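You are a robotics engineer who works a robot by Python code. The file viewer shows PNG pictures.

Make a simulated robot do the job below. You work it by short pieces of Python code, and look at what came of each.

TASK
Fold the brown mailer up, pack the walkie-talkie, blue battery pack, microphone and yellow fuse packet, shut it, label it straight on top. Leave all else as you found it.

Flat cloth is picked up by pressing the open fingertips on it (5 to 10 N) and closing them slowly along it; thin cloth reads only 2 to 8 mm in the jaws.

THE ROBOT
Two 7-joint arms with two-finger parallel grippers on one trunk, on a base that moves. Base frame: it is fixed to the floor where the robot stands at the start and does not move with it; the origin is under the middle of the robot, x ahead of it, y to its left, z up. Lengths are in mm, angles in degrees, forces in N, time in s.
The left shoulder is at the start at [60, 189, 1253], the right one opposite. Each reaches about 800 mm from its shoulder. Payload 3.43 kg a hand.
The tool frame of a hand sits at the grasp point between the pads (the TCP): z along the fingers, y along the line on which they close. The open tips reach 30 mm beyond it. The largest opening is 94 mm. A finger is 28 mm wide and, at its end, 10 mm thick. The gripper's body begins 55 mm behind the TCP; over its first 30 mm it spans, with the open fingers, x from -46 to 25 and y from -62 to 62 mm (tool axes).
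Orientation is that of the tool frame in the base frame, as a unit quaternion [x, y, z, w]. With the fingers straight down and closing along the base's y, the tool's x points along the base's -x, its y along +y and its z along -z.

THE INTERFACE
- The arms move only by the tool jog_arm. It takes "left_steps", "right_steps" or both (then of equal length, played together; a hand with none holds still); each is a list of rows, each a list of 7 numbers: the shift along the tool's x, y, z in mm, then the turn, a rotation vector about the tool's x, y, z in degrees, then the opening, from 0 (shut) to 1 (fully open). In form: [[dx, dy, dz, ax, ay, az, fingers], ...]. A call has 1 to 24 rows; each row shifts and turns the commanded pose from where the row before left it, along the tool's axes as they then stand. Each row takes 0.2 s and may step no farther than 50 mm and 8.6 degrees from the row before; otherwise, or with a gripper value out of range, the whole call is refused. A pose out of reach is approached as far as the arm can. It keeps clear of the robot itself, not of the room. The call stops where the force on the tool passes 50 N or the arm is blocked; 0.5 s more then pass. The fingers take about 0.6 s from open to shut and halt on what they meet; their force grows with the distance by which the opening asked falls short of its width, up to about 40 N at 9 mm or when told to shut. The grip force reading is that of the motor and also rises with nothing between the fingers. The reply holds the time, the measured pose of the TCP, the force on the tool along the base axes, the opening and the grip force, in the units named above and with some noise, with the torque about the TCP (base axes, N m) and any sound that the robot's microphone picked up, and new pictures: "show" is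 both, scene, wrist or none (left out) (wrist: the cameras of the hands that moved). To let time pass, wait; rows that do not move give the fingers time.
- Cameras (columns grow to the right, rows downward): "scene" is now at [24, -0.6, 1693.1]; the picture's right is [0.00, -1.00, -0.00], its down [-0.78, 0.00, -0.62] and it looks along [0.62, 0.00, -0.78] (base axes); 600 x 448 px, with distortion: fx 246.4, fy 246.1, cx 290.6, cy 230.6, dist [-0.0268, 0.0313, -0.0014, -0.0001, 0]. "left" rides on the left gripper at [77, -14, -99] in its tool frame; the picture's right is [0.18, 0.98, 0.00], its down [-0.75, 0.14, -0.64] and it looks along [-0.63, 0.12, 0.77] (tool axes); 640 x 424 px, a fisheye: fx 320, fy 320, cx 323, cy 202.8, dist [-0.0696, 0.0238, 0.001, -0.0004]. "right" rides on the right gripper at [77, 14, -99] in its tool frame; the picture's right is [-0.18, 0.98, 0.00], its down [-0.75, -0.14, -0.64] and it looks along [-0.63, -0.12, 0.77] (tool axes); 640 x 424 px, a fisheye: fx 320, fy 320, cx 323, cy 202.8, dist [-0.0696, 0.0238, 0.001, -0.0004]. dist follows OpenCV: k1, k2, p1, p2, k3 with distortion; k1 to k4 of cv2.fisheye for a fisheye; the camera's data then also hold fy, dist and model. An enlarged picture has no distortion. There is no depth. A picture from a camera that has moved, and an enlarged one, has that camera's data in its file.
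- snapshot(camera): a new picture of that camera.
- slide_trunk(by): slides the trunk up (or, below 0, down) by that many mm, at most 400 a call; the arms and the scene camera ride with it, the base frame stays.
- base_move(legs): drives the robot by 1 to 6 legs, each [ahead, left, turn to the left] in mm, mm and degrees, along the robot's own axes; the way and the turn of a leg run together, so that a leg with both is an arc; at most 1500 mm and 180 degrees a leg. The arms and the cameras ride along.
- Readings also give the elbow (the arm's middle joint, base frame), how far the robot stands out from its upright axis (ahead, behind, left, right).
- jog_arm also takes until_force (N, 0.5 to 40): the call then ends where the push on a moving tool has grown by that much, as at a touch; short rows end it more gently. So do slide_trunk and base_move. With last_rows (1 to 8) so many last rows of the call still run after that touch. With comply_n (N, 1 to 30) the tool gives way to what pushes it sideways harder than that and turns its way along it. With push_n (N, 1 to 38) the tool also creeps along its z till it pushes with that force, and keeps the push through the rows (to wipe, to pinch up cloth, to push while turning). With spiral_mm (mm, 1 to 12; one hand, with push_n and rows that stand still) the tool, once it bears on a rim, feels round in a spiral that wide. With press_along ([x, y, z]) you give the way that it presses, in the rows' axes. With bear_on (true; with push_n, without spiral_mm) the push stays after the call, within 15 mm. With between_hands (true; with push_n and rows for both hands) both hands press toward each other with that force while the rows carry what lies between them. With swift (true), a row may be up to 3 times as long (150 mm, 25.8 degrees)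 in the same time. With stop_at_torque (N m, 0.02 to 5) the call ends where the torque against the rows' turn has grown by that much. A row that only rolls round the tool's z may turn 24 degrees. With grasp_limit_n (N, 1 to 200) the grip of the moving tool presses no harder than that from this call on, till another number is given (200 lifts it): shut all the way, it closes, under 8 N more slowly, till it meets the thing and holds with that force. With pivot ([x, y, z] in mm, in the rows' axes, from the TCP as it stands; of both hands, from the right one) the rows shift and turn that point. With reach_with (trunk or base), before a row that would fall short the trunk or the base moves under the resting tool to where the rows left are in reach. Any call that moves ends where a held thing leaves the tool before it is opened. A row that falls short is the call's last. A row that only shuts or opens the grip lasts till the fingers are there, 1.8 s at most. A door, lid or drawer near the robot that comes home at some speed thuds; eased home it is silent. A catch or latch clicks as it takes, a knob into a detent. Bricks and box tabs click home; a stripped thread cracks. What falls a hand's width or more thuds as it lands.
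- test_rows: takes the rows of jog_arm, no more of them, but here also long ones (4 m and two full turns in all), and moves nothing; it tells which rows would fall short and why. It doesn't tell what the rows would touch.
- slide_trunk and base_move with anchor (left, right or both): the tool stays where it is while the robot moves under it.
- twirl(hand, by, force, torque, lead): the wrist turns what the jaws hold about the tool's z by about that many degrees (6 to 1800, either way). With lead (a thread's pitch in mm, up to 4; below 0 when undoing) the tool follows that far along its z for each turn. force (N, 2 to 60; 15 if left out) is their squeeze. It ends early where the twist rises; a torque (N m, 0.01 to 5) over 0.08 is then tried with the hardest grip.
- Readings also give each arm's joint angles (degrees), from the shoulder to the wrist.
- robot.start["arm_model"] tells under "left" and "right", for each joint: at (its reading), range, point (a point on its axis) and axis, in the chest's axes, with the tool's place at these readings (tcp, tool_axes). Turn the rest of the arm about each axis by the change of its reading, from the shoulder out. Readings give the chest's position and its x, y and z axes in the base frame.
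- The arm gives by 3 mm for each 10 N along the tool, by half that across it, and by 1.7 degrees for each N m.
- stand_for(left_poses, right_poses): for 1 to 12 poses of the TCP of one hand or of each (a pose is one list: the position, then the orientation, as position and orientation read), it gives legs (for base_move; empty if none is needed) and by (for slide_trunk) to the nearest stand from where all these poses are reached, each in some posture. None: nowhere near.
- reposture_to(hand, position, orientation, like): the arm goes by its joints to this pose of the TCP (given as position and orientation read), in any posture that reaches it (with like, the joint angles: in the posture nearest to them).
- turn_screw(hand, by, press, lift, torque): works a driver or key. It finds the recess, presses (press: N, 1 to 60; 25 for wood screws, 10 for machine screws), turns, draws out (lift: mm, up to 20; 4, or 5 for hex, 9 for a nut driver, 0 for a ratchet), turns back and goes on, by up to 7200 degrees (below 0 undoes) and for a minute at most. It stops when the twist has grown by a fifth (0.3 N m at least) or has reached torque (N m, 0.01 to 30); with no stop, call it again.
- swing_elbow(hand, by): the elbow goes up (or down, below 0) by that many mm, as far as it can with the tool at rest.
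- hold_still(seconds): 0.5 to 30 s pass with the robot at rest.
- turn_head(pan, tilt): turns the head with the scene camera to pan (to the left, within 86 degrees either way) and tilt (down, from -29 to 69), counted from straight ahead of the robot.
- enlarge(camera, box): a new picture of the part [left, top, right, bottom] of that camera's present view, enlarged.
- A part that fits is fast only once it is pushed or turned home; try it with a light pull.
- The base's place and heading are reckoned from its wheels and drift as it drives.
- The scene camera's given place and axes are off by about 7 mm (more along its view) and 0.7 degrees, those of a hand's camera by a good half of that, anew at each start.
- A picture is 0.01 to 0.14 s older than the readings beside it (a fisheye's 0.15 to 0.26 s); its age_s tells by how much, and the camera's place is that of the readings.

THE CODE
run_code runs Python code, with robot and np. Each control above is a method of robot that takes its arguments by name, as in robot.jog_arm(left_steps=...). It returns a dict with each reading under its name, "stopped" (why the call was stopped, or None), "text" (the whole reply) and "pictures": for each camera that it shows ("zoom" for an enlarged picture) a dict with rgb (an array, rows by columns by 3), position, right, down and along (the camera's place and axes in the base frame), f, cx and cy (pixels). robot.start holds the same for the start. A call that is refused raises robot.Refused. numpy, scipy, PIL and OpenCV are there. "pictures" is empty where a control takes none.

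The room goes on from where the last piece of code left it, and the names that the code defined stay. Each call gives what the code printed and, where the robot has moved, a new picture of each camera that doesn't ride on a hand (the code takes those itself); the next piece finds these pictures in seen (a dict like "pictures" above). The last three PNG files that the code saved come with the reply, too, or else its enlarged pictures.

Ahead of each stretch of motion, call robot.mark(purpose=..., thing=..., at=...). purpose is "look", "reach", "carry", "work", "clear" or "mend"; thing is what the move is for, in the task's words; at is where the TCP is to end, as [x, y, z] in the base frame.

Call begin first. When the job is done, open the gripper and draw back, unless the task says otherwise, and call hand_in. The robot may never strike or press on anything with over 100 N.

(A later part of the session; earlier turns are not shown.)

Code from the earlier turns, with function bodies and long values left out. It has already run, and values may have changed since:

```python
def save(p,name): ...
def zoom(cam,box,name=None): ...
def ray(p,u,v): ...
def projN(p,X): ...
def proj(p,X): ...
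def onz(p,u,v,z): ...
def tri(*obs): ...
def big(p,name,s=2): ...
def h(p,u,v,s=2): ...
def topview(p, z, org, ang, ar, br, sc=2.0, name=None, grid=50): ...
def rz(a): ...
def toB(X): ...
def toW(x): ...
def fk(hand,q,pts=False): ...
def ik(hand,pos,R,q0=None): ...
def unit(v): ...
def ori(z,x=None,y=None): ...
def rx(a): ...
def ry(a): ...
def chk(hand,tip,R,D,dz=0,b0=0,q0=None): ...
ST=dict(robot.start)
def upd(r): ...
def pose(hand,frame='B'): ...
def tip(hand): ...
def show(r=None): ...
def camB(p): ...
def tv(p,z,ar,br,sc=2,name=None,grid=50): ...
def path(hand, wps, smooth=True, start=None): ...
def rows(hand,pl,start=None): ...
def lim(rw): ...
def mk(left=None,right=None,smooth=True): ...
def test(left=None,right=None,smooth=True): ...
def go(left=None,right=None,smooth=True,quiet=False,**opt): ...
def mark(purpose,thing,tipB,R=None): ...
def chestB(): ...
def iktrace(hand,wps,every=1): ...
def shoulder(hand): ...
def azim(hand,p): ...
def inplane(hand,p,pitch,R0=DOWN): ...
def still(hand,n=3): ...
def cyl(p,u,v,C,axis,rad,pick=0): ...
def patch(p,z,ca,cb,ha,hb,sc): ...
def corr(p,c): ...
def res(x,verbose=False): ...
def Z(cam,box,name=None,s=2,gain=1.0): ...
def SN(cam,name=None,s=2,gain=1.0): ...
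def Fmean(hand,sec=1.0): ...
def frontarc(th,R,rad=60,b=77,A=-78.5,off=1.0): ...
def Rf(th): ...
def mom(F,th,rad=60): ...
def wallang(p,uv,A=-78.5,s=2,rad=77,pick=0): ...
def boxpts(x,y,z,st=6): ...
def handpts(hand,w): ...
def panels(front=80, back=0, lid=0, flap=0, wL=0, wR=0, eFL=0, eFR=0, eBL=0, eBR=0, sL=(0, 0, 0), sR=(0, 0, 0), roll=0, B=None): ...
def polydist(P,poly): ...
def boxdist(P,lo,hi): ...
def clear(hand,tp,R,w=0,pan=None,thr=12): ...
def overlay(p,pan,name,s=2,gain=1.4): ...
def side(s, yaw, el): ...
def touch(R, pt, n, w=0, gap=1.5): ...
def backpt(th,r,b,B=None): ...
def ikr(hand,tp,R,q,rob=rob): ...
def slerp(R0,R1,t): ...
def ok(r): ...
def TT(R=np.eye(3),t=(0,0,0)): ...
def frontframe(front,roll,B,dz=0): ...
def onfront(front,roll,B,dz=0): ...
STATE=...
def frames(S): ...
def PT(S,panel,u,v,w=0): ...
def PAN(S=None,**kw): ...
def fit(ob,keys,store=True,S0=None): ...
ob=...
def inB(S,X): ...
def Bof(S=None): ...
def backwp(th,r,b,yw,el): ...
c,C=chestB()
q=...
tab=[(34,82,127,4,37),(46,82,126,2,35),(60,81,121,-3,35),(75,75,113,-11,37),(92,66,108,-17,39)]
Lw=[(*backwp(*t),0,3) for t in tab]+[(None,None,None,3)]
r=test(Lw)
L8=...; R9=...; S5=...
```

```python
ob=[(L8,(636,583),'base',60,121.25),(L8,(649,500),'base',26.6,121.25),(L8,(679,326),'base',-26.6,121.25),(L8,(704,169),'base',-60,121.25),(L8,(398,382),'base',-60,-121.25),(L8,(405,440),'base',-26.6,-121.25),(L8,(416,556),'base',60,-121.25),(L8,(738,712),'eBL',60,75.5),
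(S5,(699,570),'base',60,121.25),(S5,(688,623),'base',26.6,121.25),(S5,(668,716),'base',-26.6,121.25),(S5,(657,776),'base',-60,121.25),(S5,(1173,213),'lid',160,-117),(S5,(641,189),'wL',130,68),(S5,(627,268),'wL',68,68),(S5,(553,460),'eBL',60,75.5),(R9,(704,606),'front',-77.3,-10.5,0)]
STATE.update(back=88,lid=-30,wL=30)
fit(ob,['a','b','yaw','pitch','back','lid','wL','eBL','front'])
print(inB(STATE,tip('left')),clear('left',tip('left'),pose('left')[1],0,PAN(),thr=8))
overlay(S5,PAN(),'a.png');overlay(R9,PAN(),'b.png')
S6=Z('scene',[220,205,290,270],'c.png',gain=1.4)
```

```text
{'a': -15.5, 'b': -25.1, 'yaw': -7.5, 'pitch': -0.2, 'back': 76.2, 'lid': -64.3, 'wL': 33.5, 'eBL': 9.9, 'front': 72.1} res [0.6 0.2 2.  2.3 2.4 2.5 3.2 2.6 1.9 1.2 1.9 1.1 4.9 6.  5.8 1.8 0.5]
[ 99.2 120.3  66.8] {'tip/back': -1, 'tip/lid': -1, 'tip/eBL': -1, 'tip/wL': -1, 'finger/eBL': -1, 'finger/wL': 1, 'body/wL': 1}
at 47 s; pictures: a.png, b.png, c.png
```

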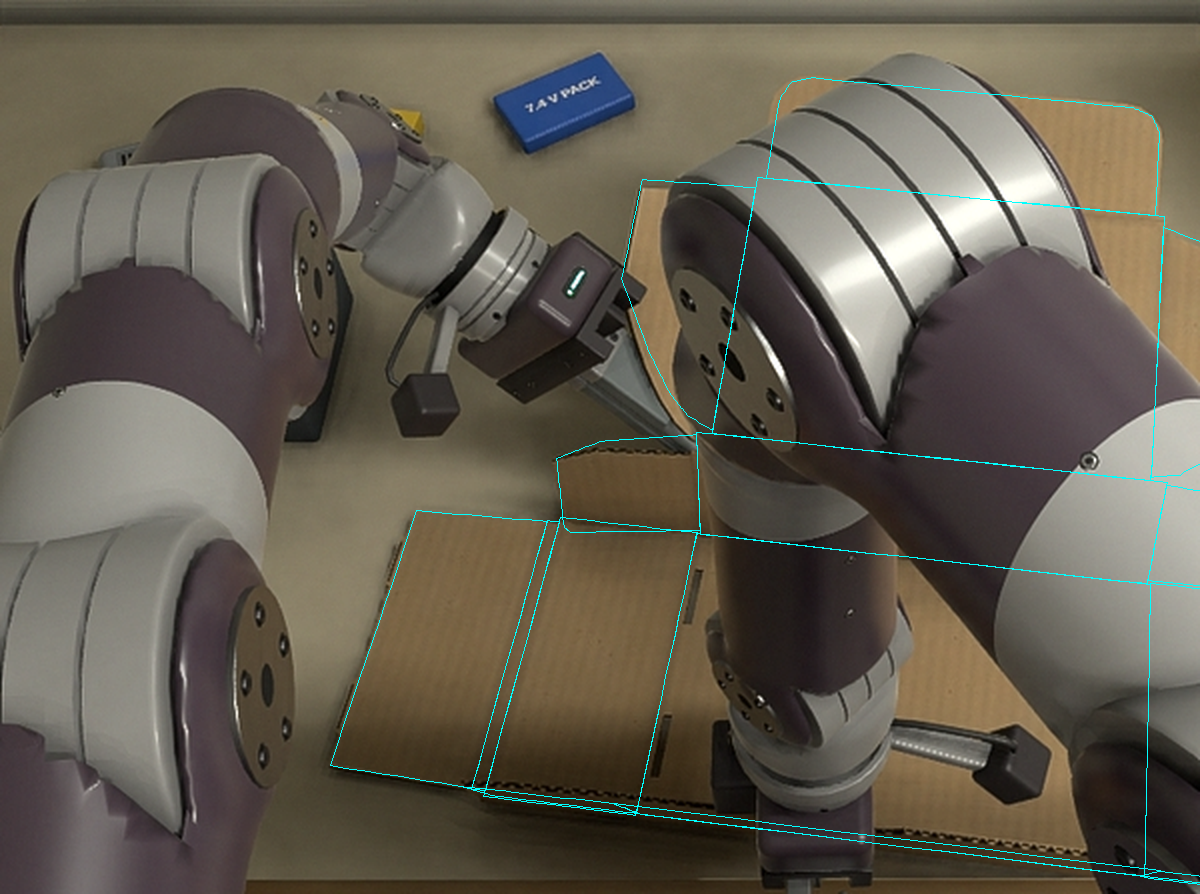

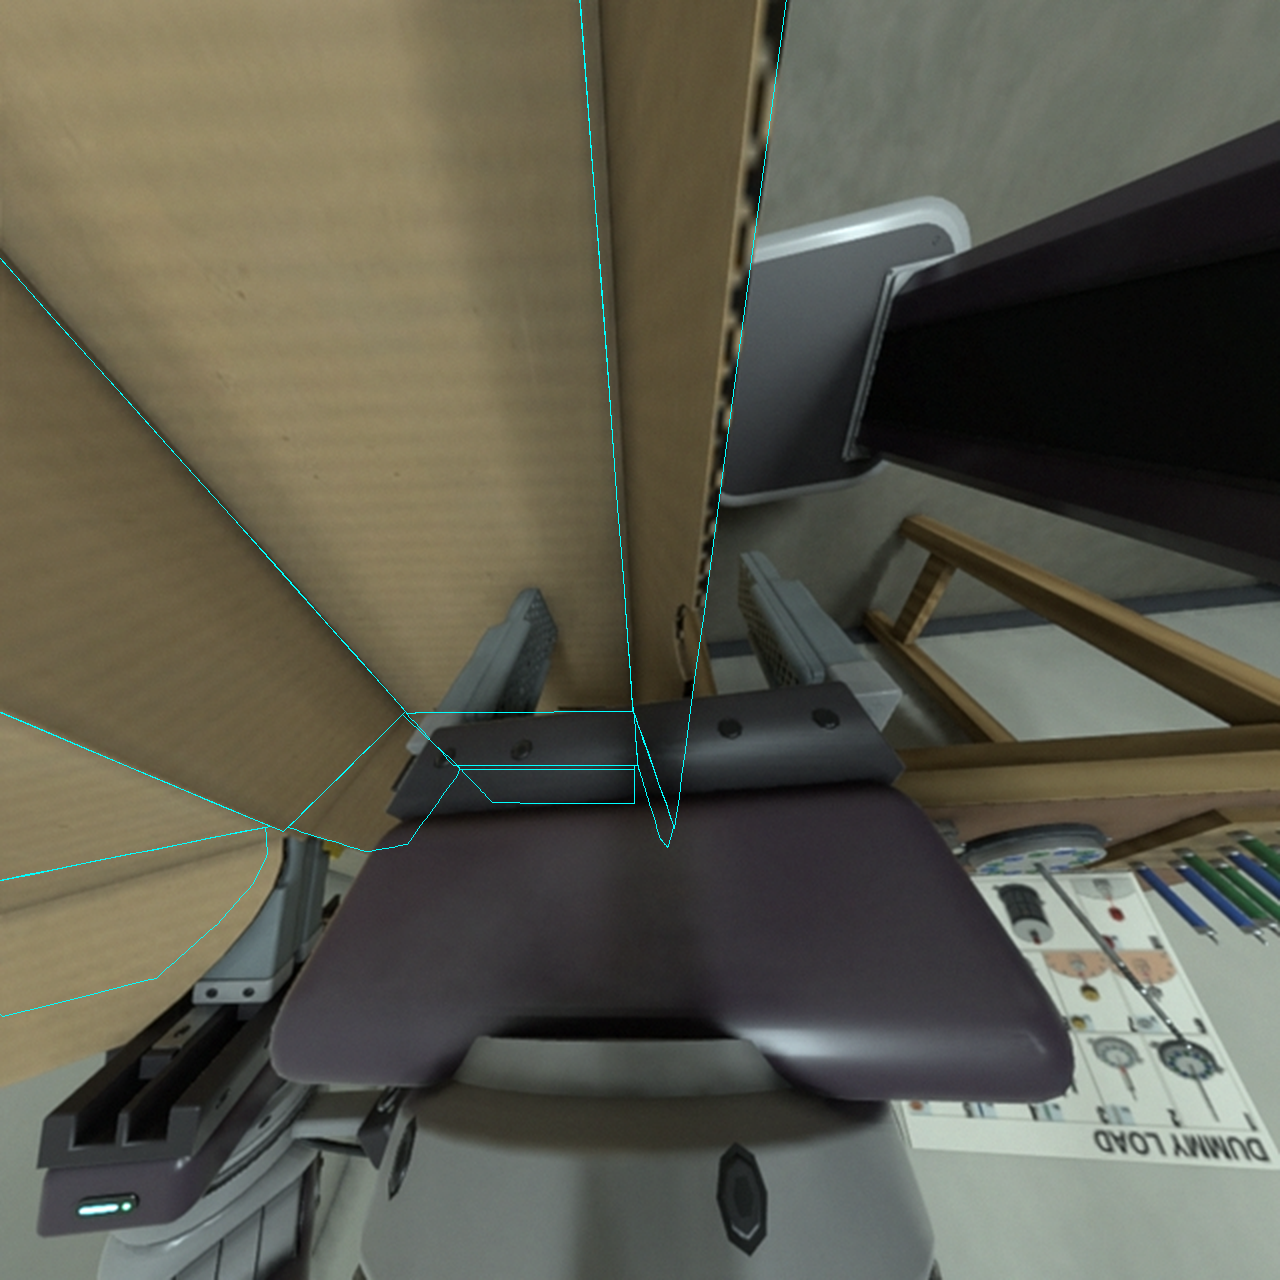

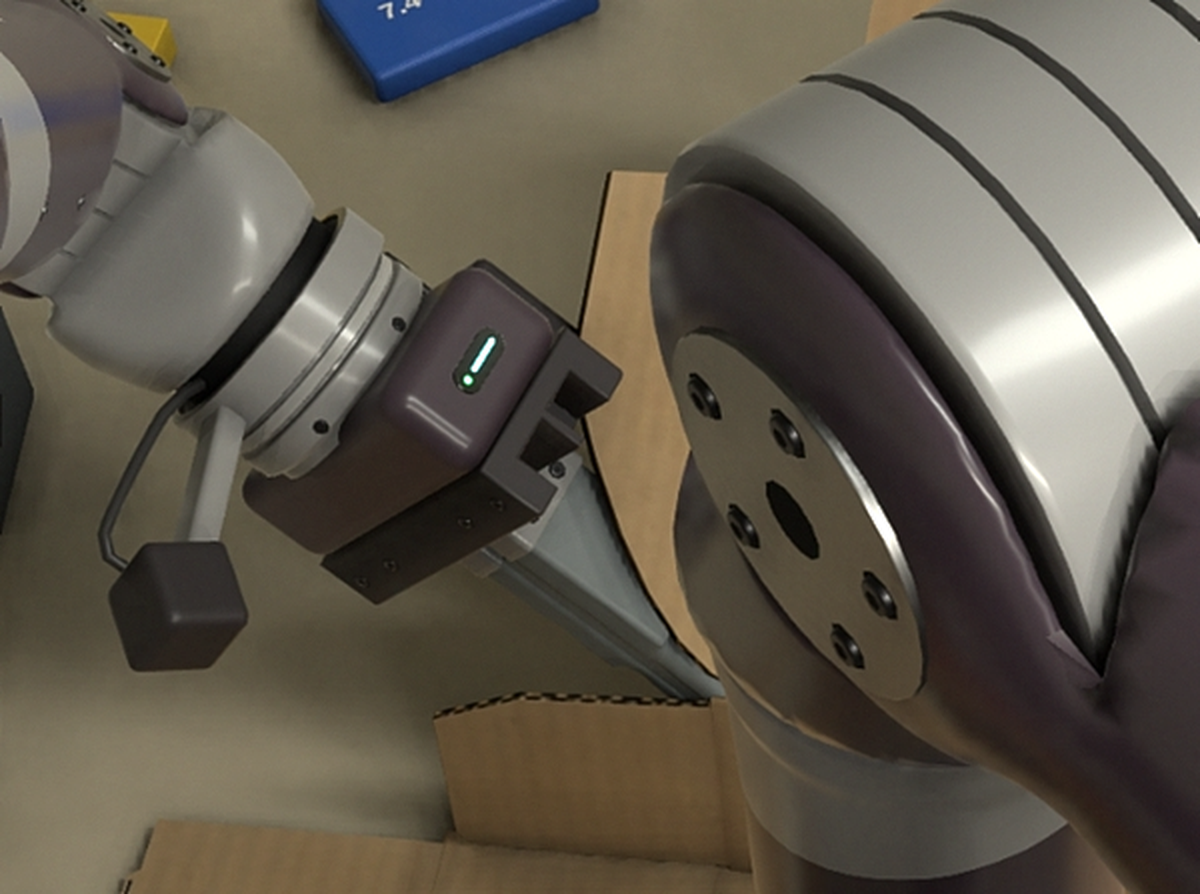

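```python
def Fb(): return frames(dict(STATE,pitch=0,roll=0))['base']
def bodyminb(tp,R):
    P=np.vstack([handpts('left',0)[k] for k in('body','cam','wrist')])@R.T+(tp-30*R[:,2]);M=np.linalg.inv(Fb());Q=P@M[:3,:3].T+M[:3,3]
    return Q[np.argmin(Q[:,1])]
c,C=chestB();q=np.array(ST['left_joint angles'])
print(c,shoulder('left'),'now',bodyminb(tip('left'),pose('left')[1]))
tab=[(84,66,126,-10,28),(86,66,131,-7,19),(100,65,131,-8,19),(115,64,131,-8,20),(128,62,130,-10,22),(138,61,122,-18,30),(148,60,112,-24,42),(160,58,108,-26,52)]
for t in tab:
    tp,R=backwp(*t);q,e=ik('left',C.T@(tp-30*R[:,2]-c),C.T@R,q)
    print(t[0],tp,q,round(e,1),bodyminb(tp,R),clear('left',tp,R,0,PAN(pitch=0,back=t[0],lid=min(-25,102-t[0]),wL=12,eBL=3),thr=14))
```

```text
[-426.9   -4.2  395.9] [-369.7  185.2  396. ] now [128.  141.7 167.7]
84 [104.2  86.3  64.5] [  10.3  101.7   -5.3   31.  -128.7  -92.4  134.6] 0.0 [137.  167.8 156.8] {'tip/back': -1, 'tip/lid': 9, 'tip/eBL': 0, 'tip/wL': 7, 'finger/eBL': 5, 'finger/wL': 1, 'body/wL': -1}
86 [102.2  91.6  65.2] [  12.9  115.1  -12.3   19.6 -121.3 -100.8  139.8] 3.4 [133.8 188.3 149.1] {'tip/back': 3, 'tip/lid': 13, 'tip/eBL': 0, 'tip/wL': 9, 'finger/eBL': 4, 'finger/wL': 7, 'body/wL': 8, 'wrist/disp': 11}
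100 [86.2 93.7 67.2] [  13.3  104.2   -5.9   33.9 -123.5  -96.8  130.8] 0.0 [118.6 187.8 151.1] {'tip/back': 4, 'tip/lid': 13, 'tip/eBL': -1, 'tip/wL': 7, 'finger/eBL': 4, 'finger/wL': 8, 'body/wL': 10, 'wrist/disp': 13}
115 [70.1 95.8 65.5] [  13.8   96.1   -0.9   44.6 -125.   -92.   124.2] 0.0 [102.2 186.3 150.4] {'tip/back': 6, 'tip/lid': 13, 'tip/eBL': -1, 'tip/wL': 8, 'finger/eBL': 3, 'finger/wL': 14}
128 [56.8 96.6 59.3] [  13.5   93.2    1.    48.5 -127.5  -89.5  121.3] 0.0 [ 90.2 181.1 146.3] {'tip/back': 7, 'tip/lid': 14, 'tip/eBL': -1, 'tip/wL': 10, 'finger/eBL': 3}
138 [45.6 90.  52. ] [   9.9   89.1    1.6   51.4 -135.   -85.   120.2] 0.0 [ 82.9 155.8 146. ] {'tip/back': 2, 'tip/lid': 8, 'tip/eBL': 0, 'tip/wL': 8, 'finger/eBL': 7}
148 [35.5 81.2 42.4] [   5.1   79.8    5.1   60.9 -141.3  -72.3  118.3] 0.0 [ 68.9 122.9 143.4] {'tip/back': -1, 'tip/lid': 6, 'tip/eBL': 0, 'tip/wL': 7, 'finger/eBL': 10}
160 [28.3 78.1 29.1] [   1.5   72.9    8.5   68.9 -144.2  -59.3  118.1] 0.0 [ 54.7 101.6 132.5] {'tip/back': -1, 'tip/lid': 6, 'tip/eBL': 1, 'tip/wL': 9, 'finger/lid': 14, 'finger/eBL': 13, 'finger/wL': 14, 'cam/wL': 4}
at 47 s; pictures: none, as the robot has not moved
```

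```python
tab=[(88,67,128,-9,28),(95,68,132,-6,19)]
Lw=[(*backwp(*t),0,3) for t in tab]+[(None,None,None,3)]
r=test(Lw)
if ok(r):
    mark('mend','brown mailer: free the lid wing',*backwp(*tab[-1]))
    go(Lw)
    S5=Z('scene',[170,190,330,320],'a.png',gain=1.4);L8=Z('left',[60,0,600,330],'b.png',gain=1.4)
    R9=Z('right',[0,0,400,424],'c.png',gain=1.4)
```

```text
{'left_steps': (9, (np.float64(5.0), np.float64(4.1)))}
every row is in reach
left_mean force : [3.46, 0.81, 0.31]
right_mean force : [1.46, -8.49, 30.91]
right_still pressing with : 32
left joints allow a turn about the tool's z of : [310.0, -40.0]
left tip [89.3 89.6 72.8] z [-0.23, -0.92, -0.32] F [ 4.  -0.3  0.8] T [0.03, -0.03, 0.12] w 0.1 30.4 q [13.0, 99.0, -1.0, 37.0, -123.0, -95.0, 130.0]
right tip [-100.8   19.2   -0.5] z [0.02, 0.02, -1.0] F [-1.2 -8.1 31.2] T [-0.54, -1.54, -0.4] w 93.9 0.1 q [-38.0, 58.0, 11.0, 109.0, -8.0, 0.0, -45.0]
t 48.6
at 49 s; pictures: scene, a.png, b.png, c.png
```

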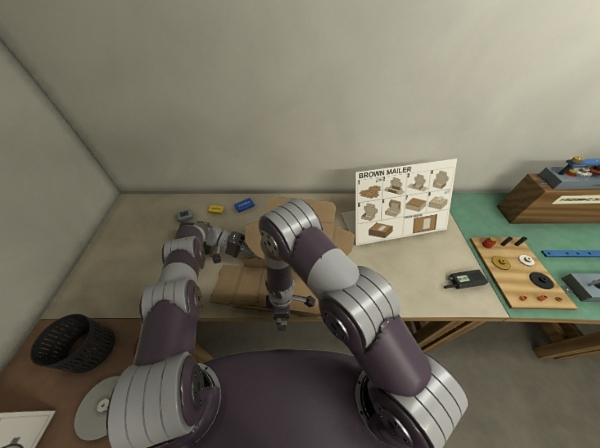

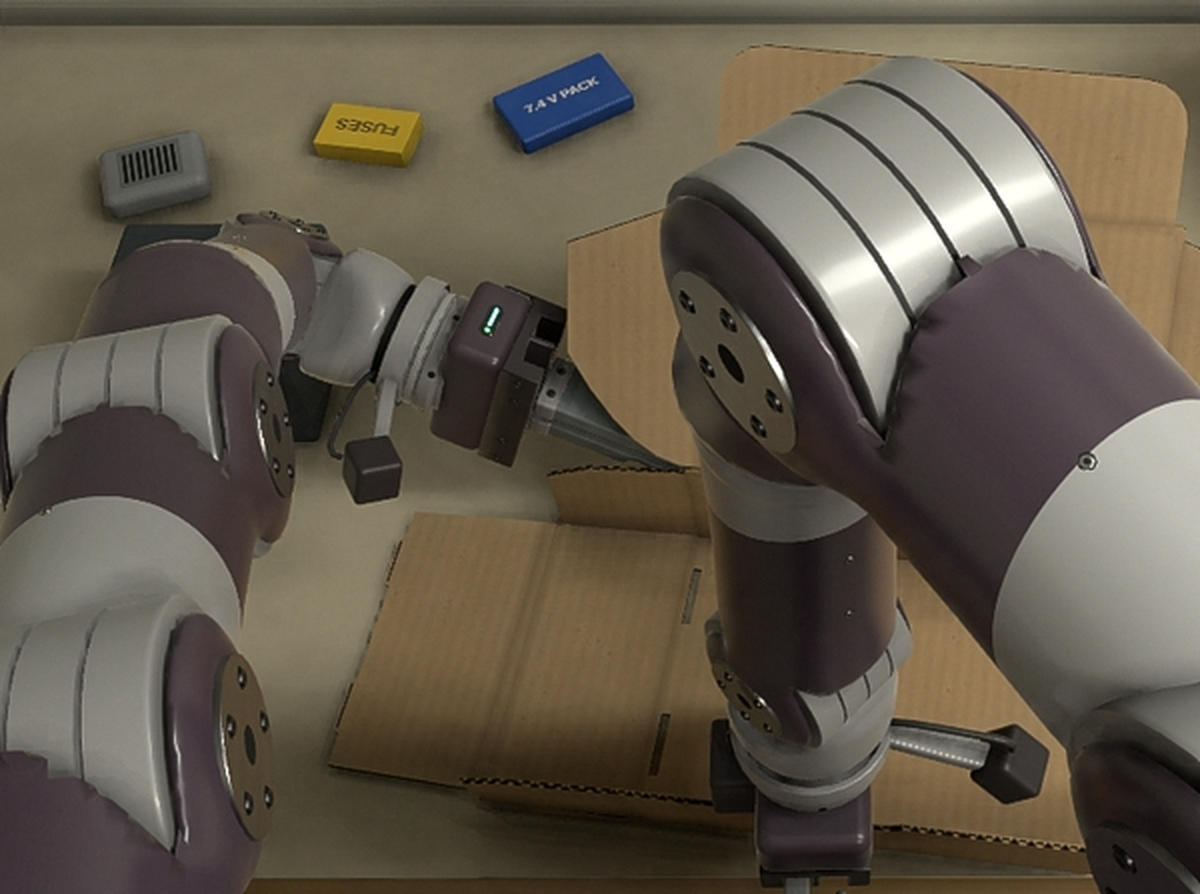

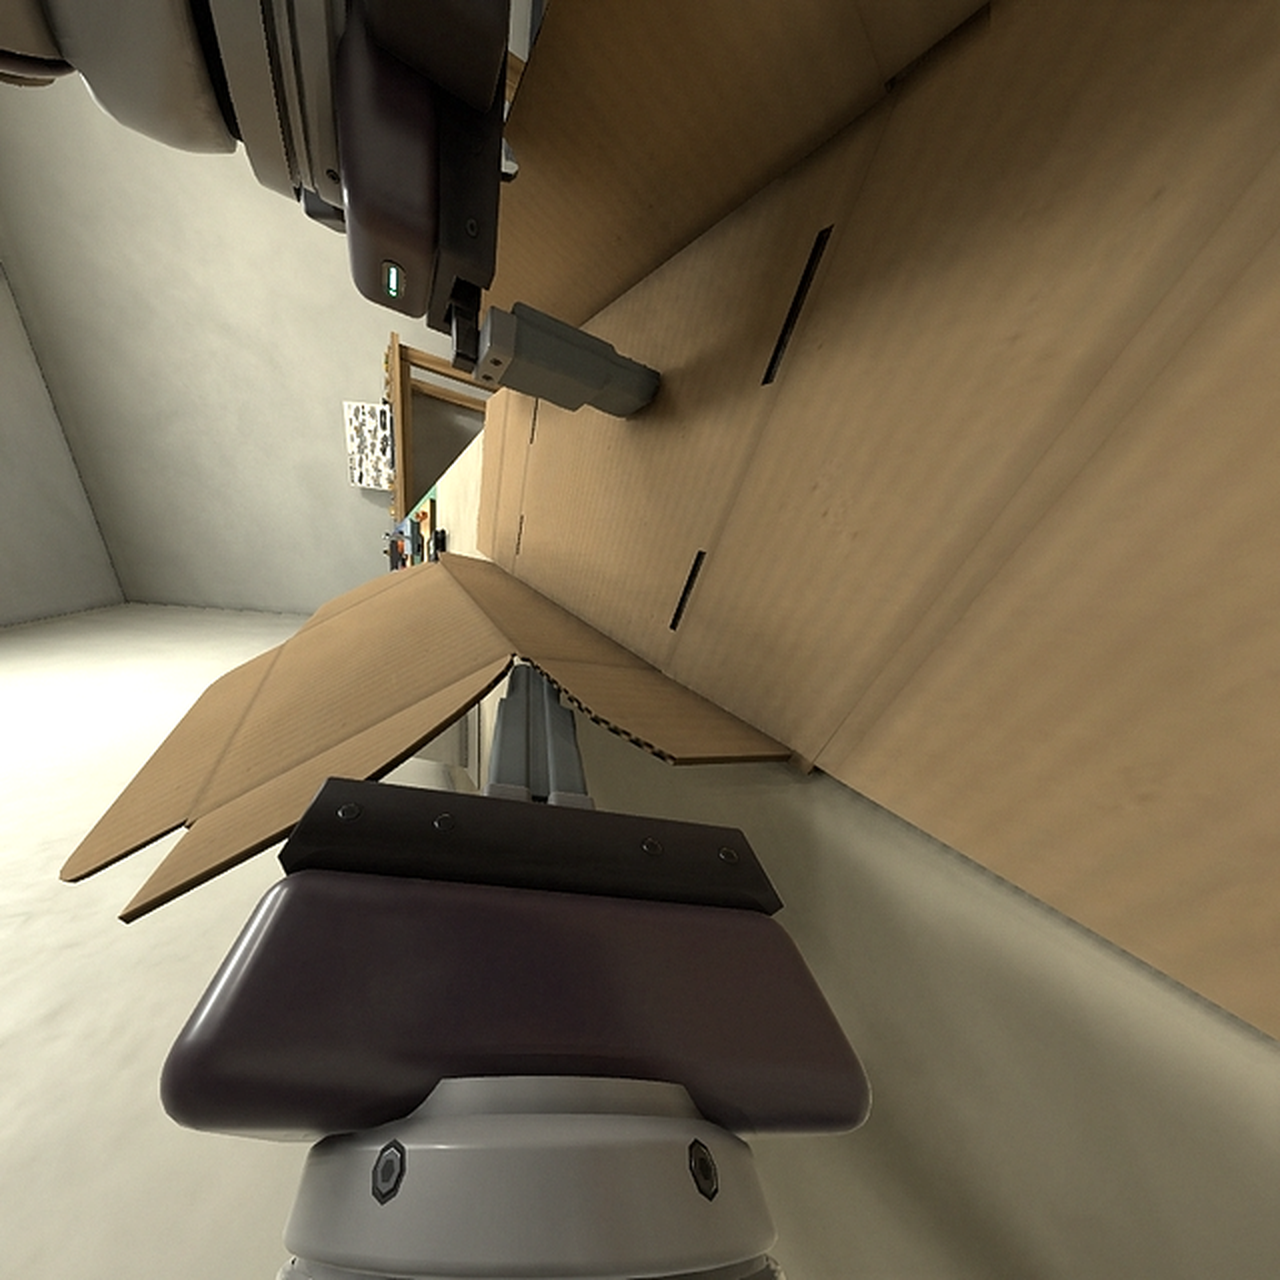

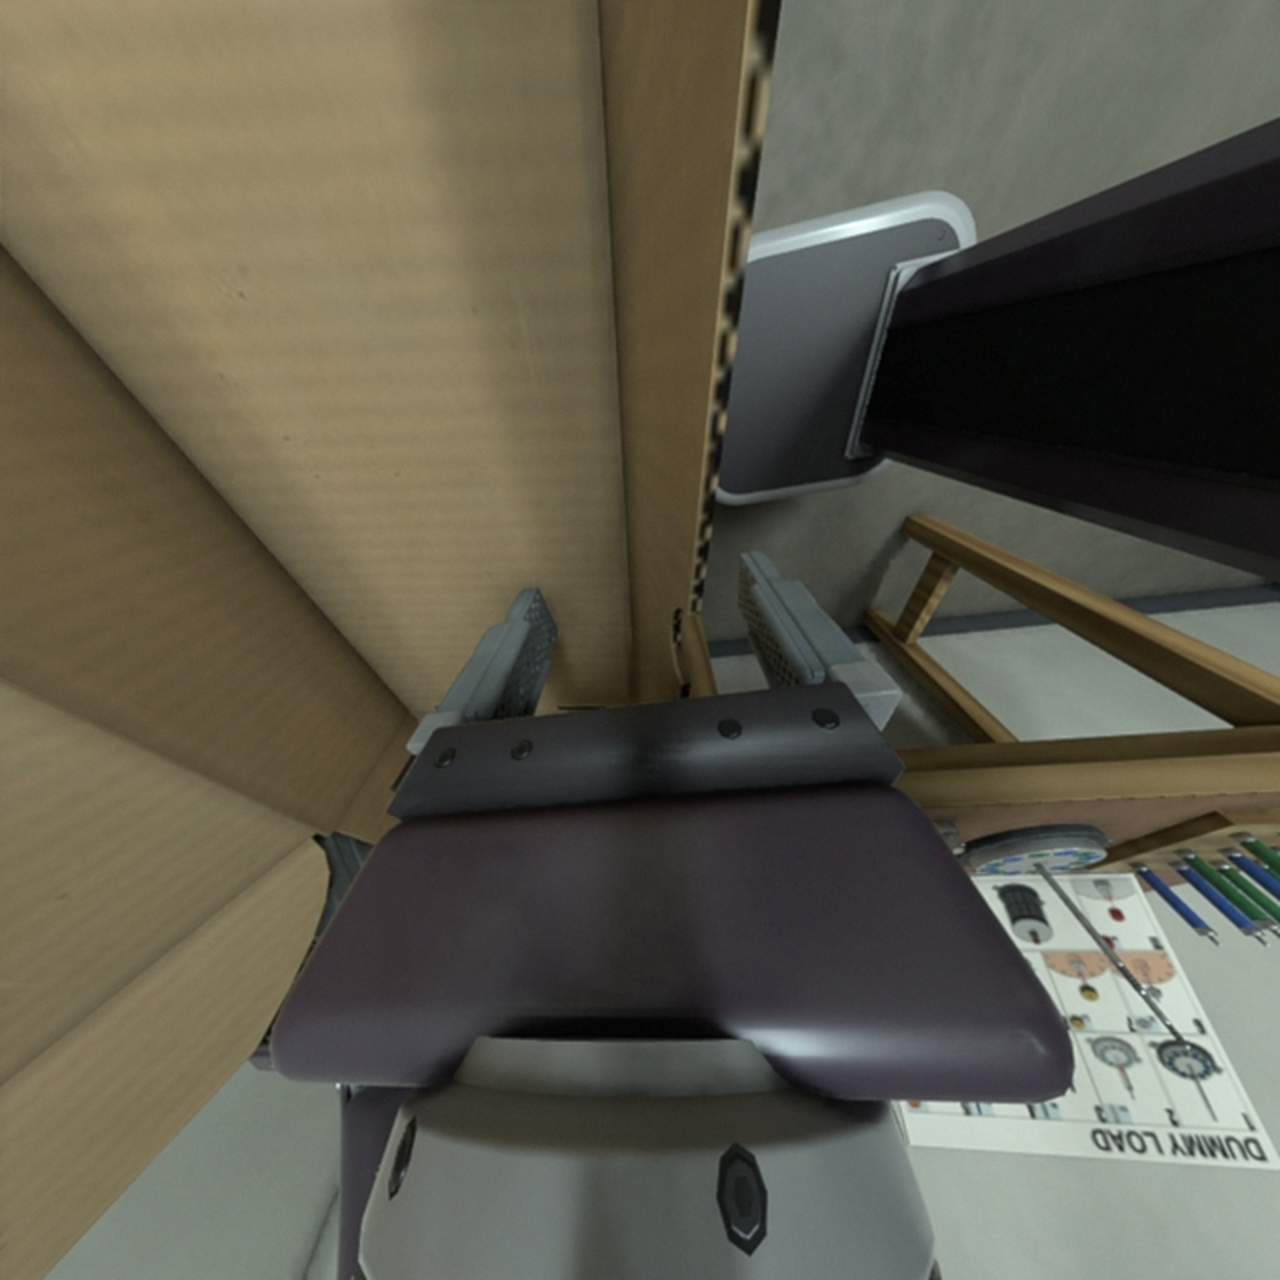

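```python
ob=[(L8,(673,629),'base',60,121.25),(L8,(702,552),'base',26.6,121.25),(L8,(767,384),'base',-26.6,121.25),(L8,(826,228),'base',-60,121.25),(L8,(532,443),'base',-26.6,-121.25),(L8,(518,555),'base',60,-121.25),(L8,(522,515),'base',26.6,-121.25),(L8,(674,757),'eBL',60,75.5),(L8,(120,916),'wL',130,68),(L8,(188,823),'lid',160,115),(L8,(514,655),'lid',1,117),
(S5,(697,570),'base',60,121.25),(S5,(686,623),'base',26.6,121.25),(S5,(665,715),'base',-26.6,121.25),(S5,(654,774),'base',-60,121.25),(S5,(1187,226),'lid',160,-117),(S5,(568,240),'wL',130,68),(S5,(549,475),'eBL',60,75.5),(R9,(696,611),'front',-77.3,-10.5,0)]
STATE.update(back=90,lid=-35,wL=15)
fit(ob,['a','b','yaw','back','lid','wL','eBL','front'])
print(inB(STATE,tip('left')),bodyminb(tip('left'),pose('left')[1]),clear('left',tip('left'),pose('left')[1],0,PAN(),thr=8))
overlay(L8,PAN(),'a.png')
```

```text
{'a': -14.4, 'b': -24.4, 'yaw': -6.9, 'back': 95.0, 'lid': -35.9, 'wL': 15.9, 'eBL': 1.4, 'front': 73.2} res [0.8 0.7 1.9 2.3 1.5 1.3 1.3 0.8 1.7 0.6 2.4 2.3 1.7 2.2 1.  1.9 1.1 1.5 1.1]
[ 89.3 125.6  72.3] [122.3 183.2 156.3] {'tip/back': -1, 'tip/lid': 6, 'tip/eBL': -1, 'tip/wL': 0, 'finger/eBL': 2, 'finger/wL': 0, 'body/wL': 4}
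at 49 s; pictures: a.png
```

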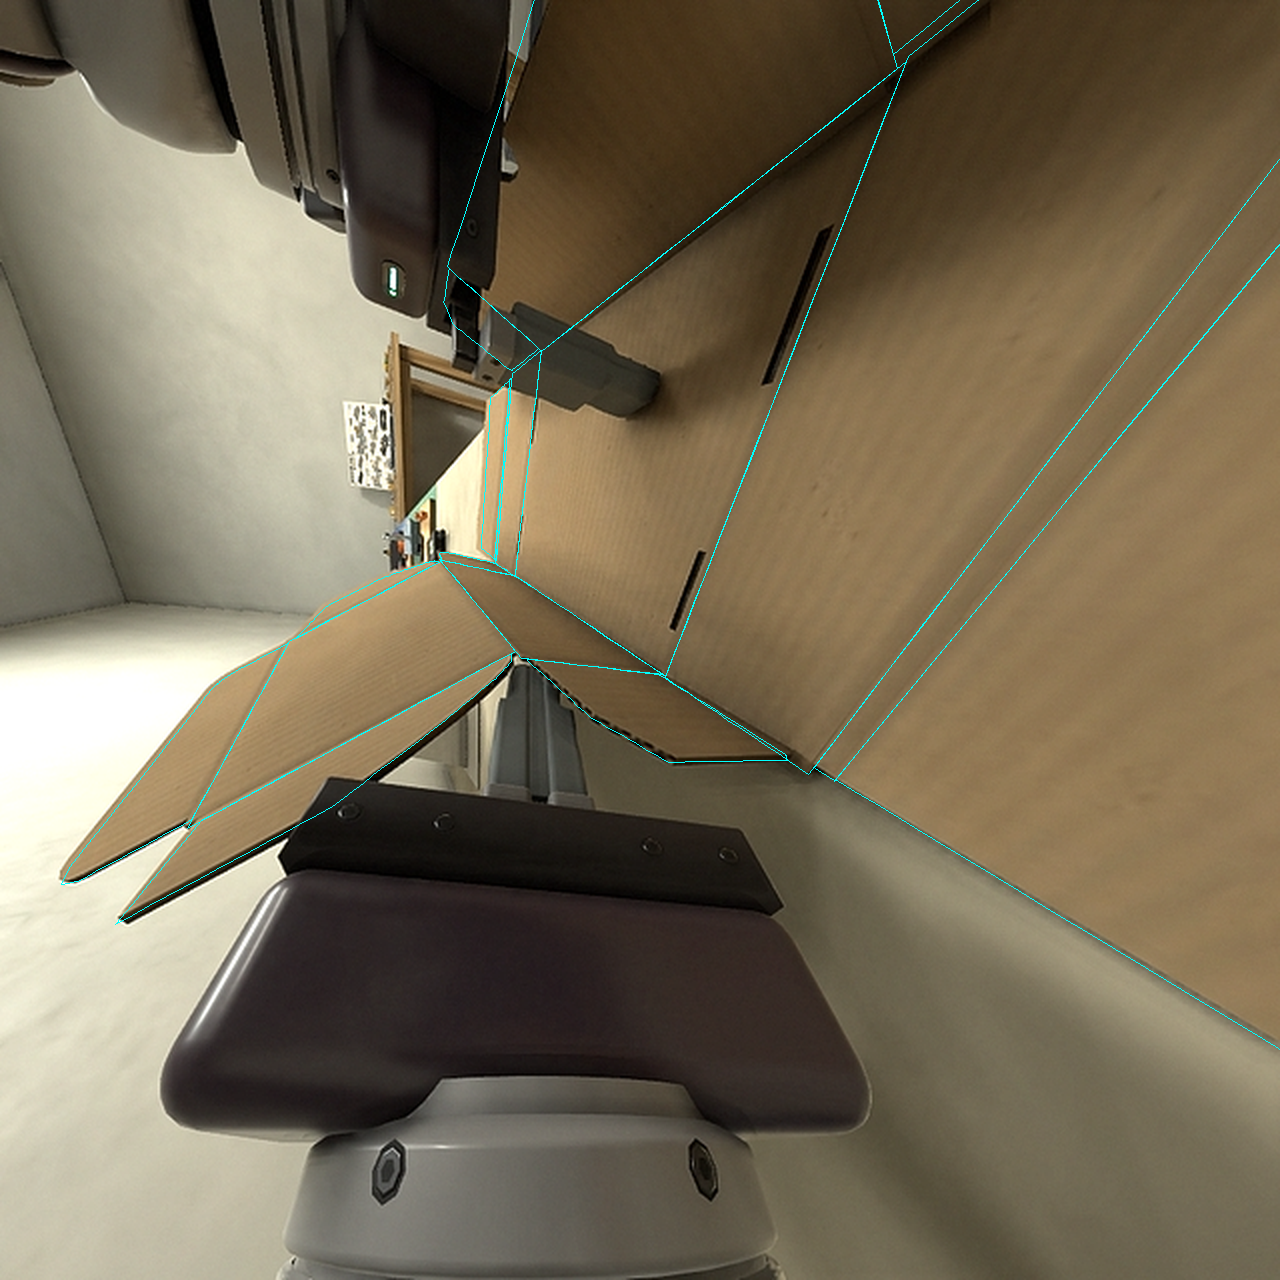

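```python
tab=[(108,65,129,-6,18),(122,63,129,-7,19),(136,61,128,-9,22)]
for t in tab:
    tp,R=backwp(*t);print(t[0],tp,bodyminb(tp,R),clear('left',tp,R,0,PAN(back=t[0],lid=min(-30,99-t[0])),thr=14))
Lw=[(*backwp(*t),0,3) for t in tab]+[(None,None,None,3)]
r=test(Lw)
if ok(r):
    mark('work','brown mailer: crease the back wall',*backwp(*tab[-1]))
    go(Lw)
    S5=Z('scene',[170,190,330,320],'a.png',gain=1.4);L8=Z('left',[60,0,600,330]);overlay(L8,PAN(back=136,lid=-37),'b.png')
```

```text
108 [77.4 94.4 67.4] [108.2 188.3 150.2] {'tip/back': 4, 'tip/lid': 11, 'tip/eBL': -1, 'tip/wL': 7, 'finger/eBL': 1, 'finger/wL': 11, 'body/wL': 12, 'wrist/disp': 9}
122 [62.7 96.2 62.7] [ 94.2 186.3 146.6] {'tip/back': 5, 'tip/lid': 12, 'tip/eBL': -1, 'tip/wL': 9, 'finger/eBL': 1, 'wrist/disp': 8}
136 [49.  96.8 54.2] [ 81.9 179.7 141.2] {'tip/back': 6, 'tip/lid': 12, 'tip/eBL': -1, 'tip/wL': 10, 'finger/eBL': 1, 'wrist/disp': 13}
{'left_steps': (12, (np.float64(6.1), np.float64(1.2)))}
every row is in reach
left_mean force : [3.54, -1.12, 0.63]
right_mean force : [-1.7, -7.6, 31.63]
right_still pressing with : 32
left joints allow a turn about the tool's z of : [300.0, -50.0]
left tip [48.  97.2 54.1] z [-0.25, -0.89, -0.37] F [ 2.2 -1.4  0.8] T [-0.06, -0.06, 0.11] w 0.1 31.1 q [14.0, 89.0, 7.0, 50.0, -127.0, -87.0, 119.0]
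right tip [-101.2   19.2   -0.5] z [0.02, 0.01, -1.0] F [-4.2 -6.7 31.1] T [-0.46, -1.47, -0.41] w 93.4 0.1 q [-38.0, 58.0, 11.0, 109.0, -8.0, 1.0, -45.0]
t 51.1
at 51 s; pictures: scene, a.png, b.png
```

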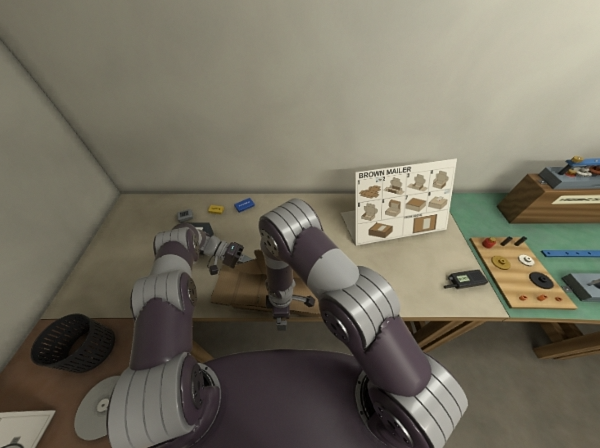

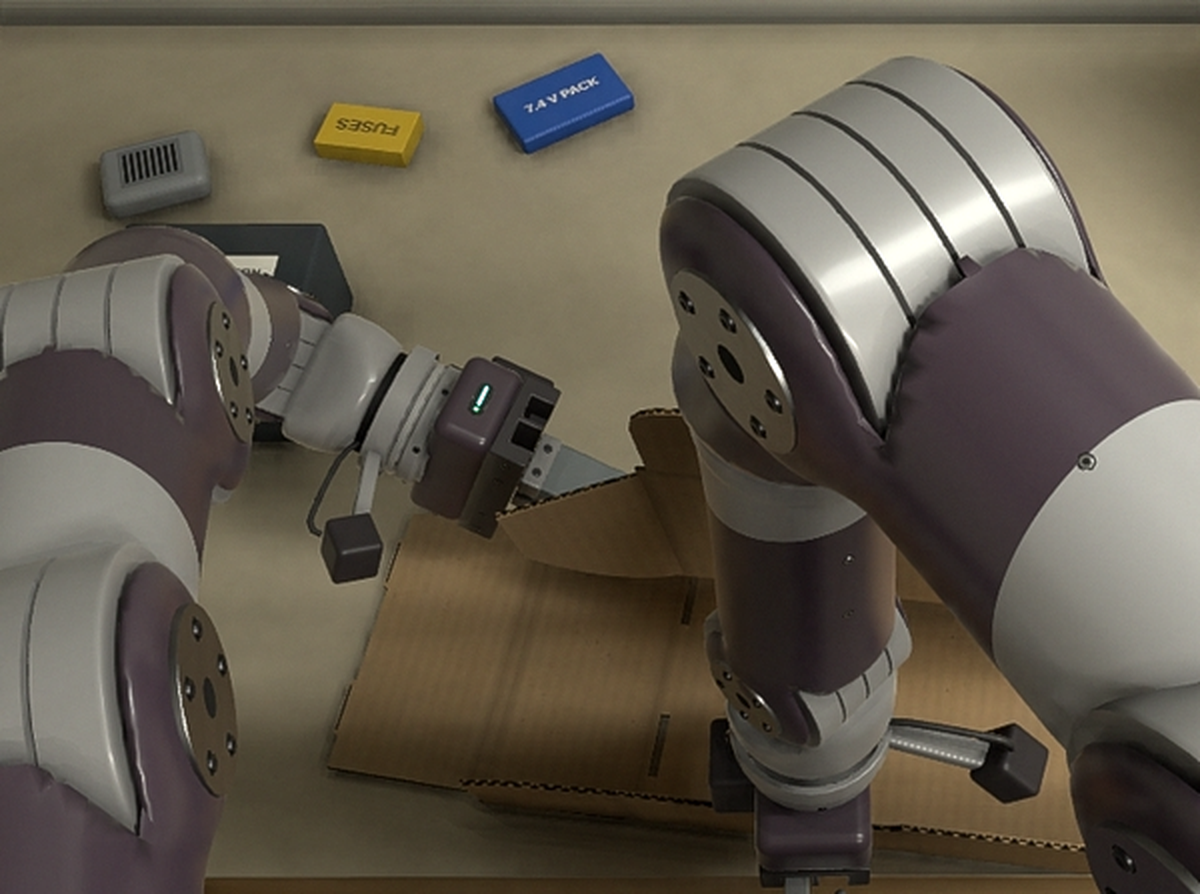

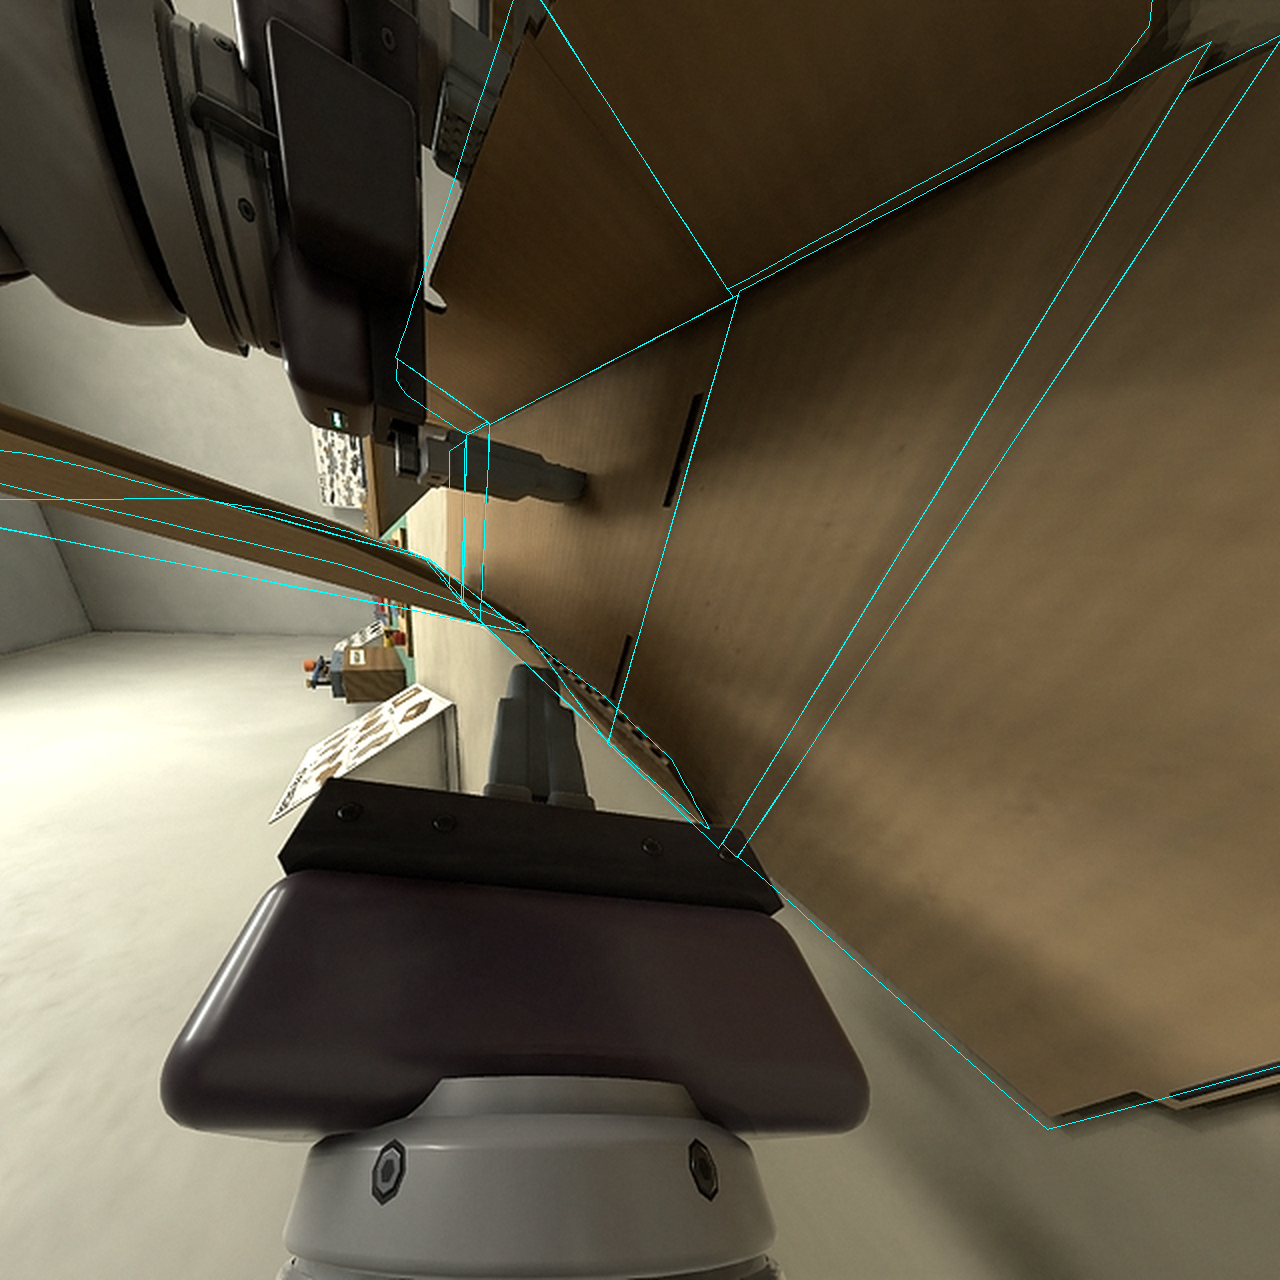

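```python
tab=[(146,60,120,-16,30),(157,60,114,-22,38),(166,60,112,-25,43)]
for t in tab:
    tp,R=backwp(*t);print(t[0],tp,clear('left',tp,R,0,PAN(back=t[0],lid=101-t[0]),thr=14))
Lw=[(*backwp(*t),0,3) for t in tab]+[(None,None,None,3)]
r=test(Lw)
if ok(r):
    mark('work','brown mailer: crease the back wall',*backwp(*tab[-1]))
    go(Lw)
    for i in range(2): print(Fmean('left',1.5))
    S5=Z('scene',[170,190,330,320],'a.png',gain=1.4);L8=Z('left',[60,0,600,330]);overlay(L8,PAN(back=166,lid=-65),'b.png')
    R9=Z('right',[0,0,400,424]);overlay(R9,PAN(back=166,lid=-65),'c.png')
```

```text
146 [39.1 90.  45.6] {'tip/back': 0, 'tip/lid': 8, 'tip/eBL': -1, 'tip/wL': 8, 'finger/eBL': 5}
157 [29.7 85.1 34.5] {'tip/back': -1, 'tip/lid': 6, 'tip/eBL': 0, 'tip/wL': 6, 'finger/eBL': 8}
166 [24.3 83.7 24.3] {'tip/base': 13, 'tip/back': -1, 'tip/lid': 5, 'tip/eBL': 0, 'tip/wL': 6, 'tip/outL': 14, 'finger/eBL': 9, 'finger/wL': 14}
{'left_steps': (12, (np.float64(4.9), np.float64(3.6)))}
every row is in reach
left_mean force : [12.18, 5.02, 30.23]
right_mean force : [-0.9, -7.01, 31.1]
right_still pressing with : 32
left joints allow a turn about the tool's z of : [290.0, -50.0]
left tip [30.7 87.5 34. ] z [-0.38, -0.62, -0.68] F [12.9  0.4 30.7] T [0.02, 0.12, 0.03] w 0.1 30.7 q [6.0, 77.0, 11.0, 58.0, -142.0, -71.0, 117.0]
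right tip [-100.2   19.3   -0.4] z [0.02, 0.01, -1.0] F [-2.9 -6.5 30.9] T [-0.41, -1.39, -0.35] w 94.0 0.1 q [-38.0, 58.0, 11.0, 109.0, -8.0, 1.0, -45.0]
t 53.6
[12.5  0.5 29.5]
[12.5  0.5 29. ]
at 57 s; pictures: scene, a.png, b.png, c.png
```

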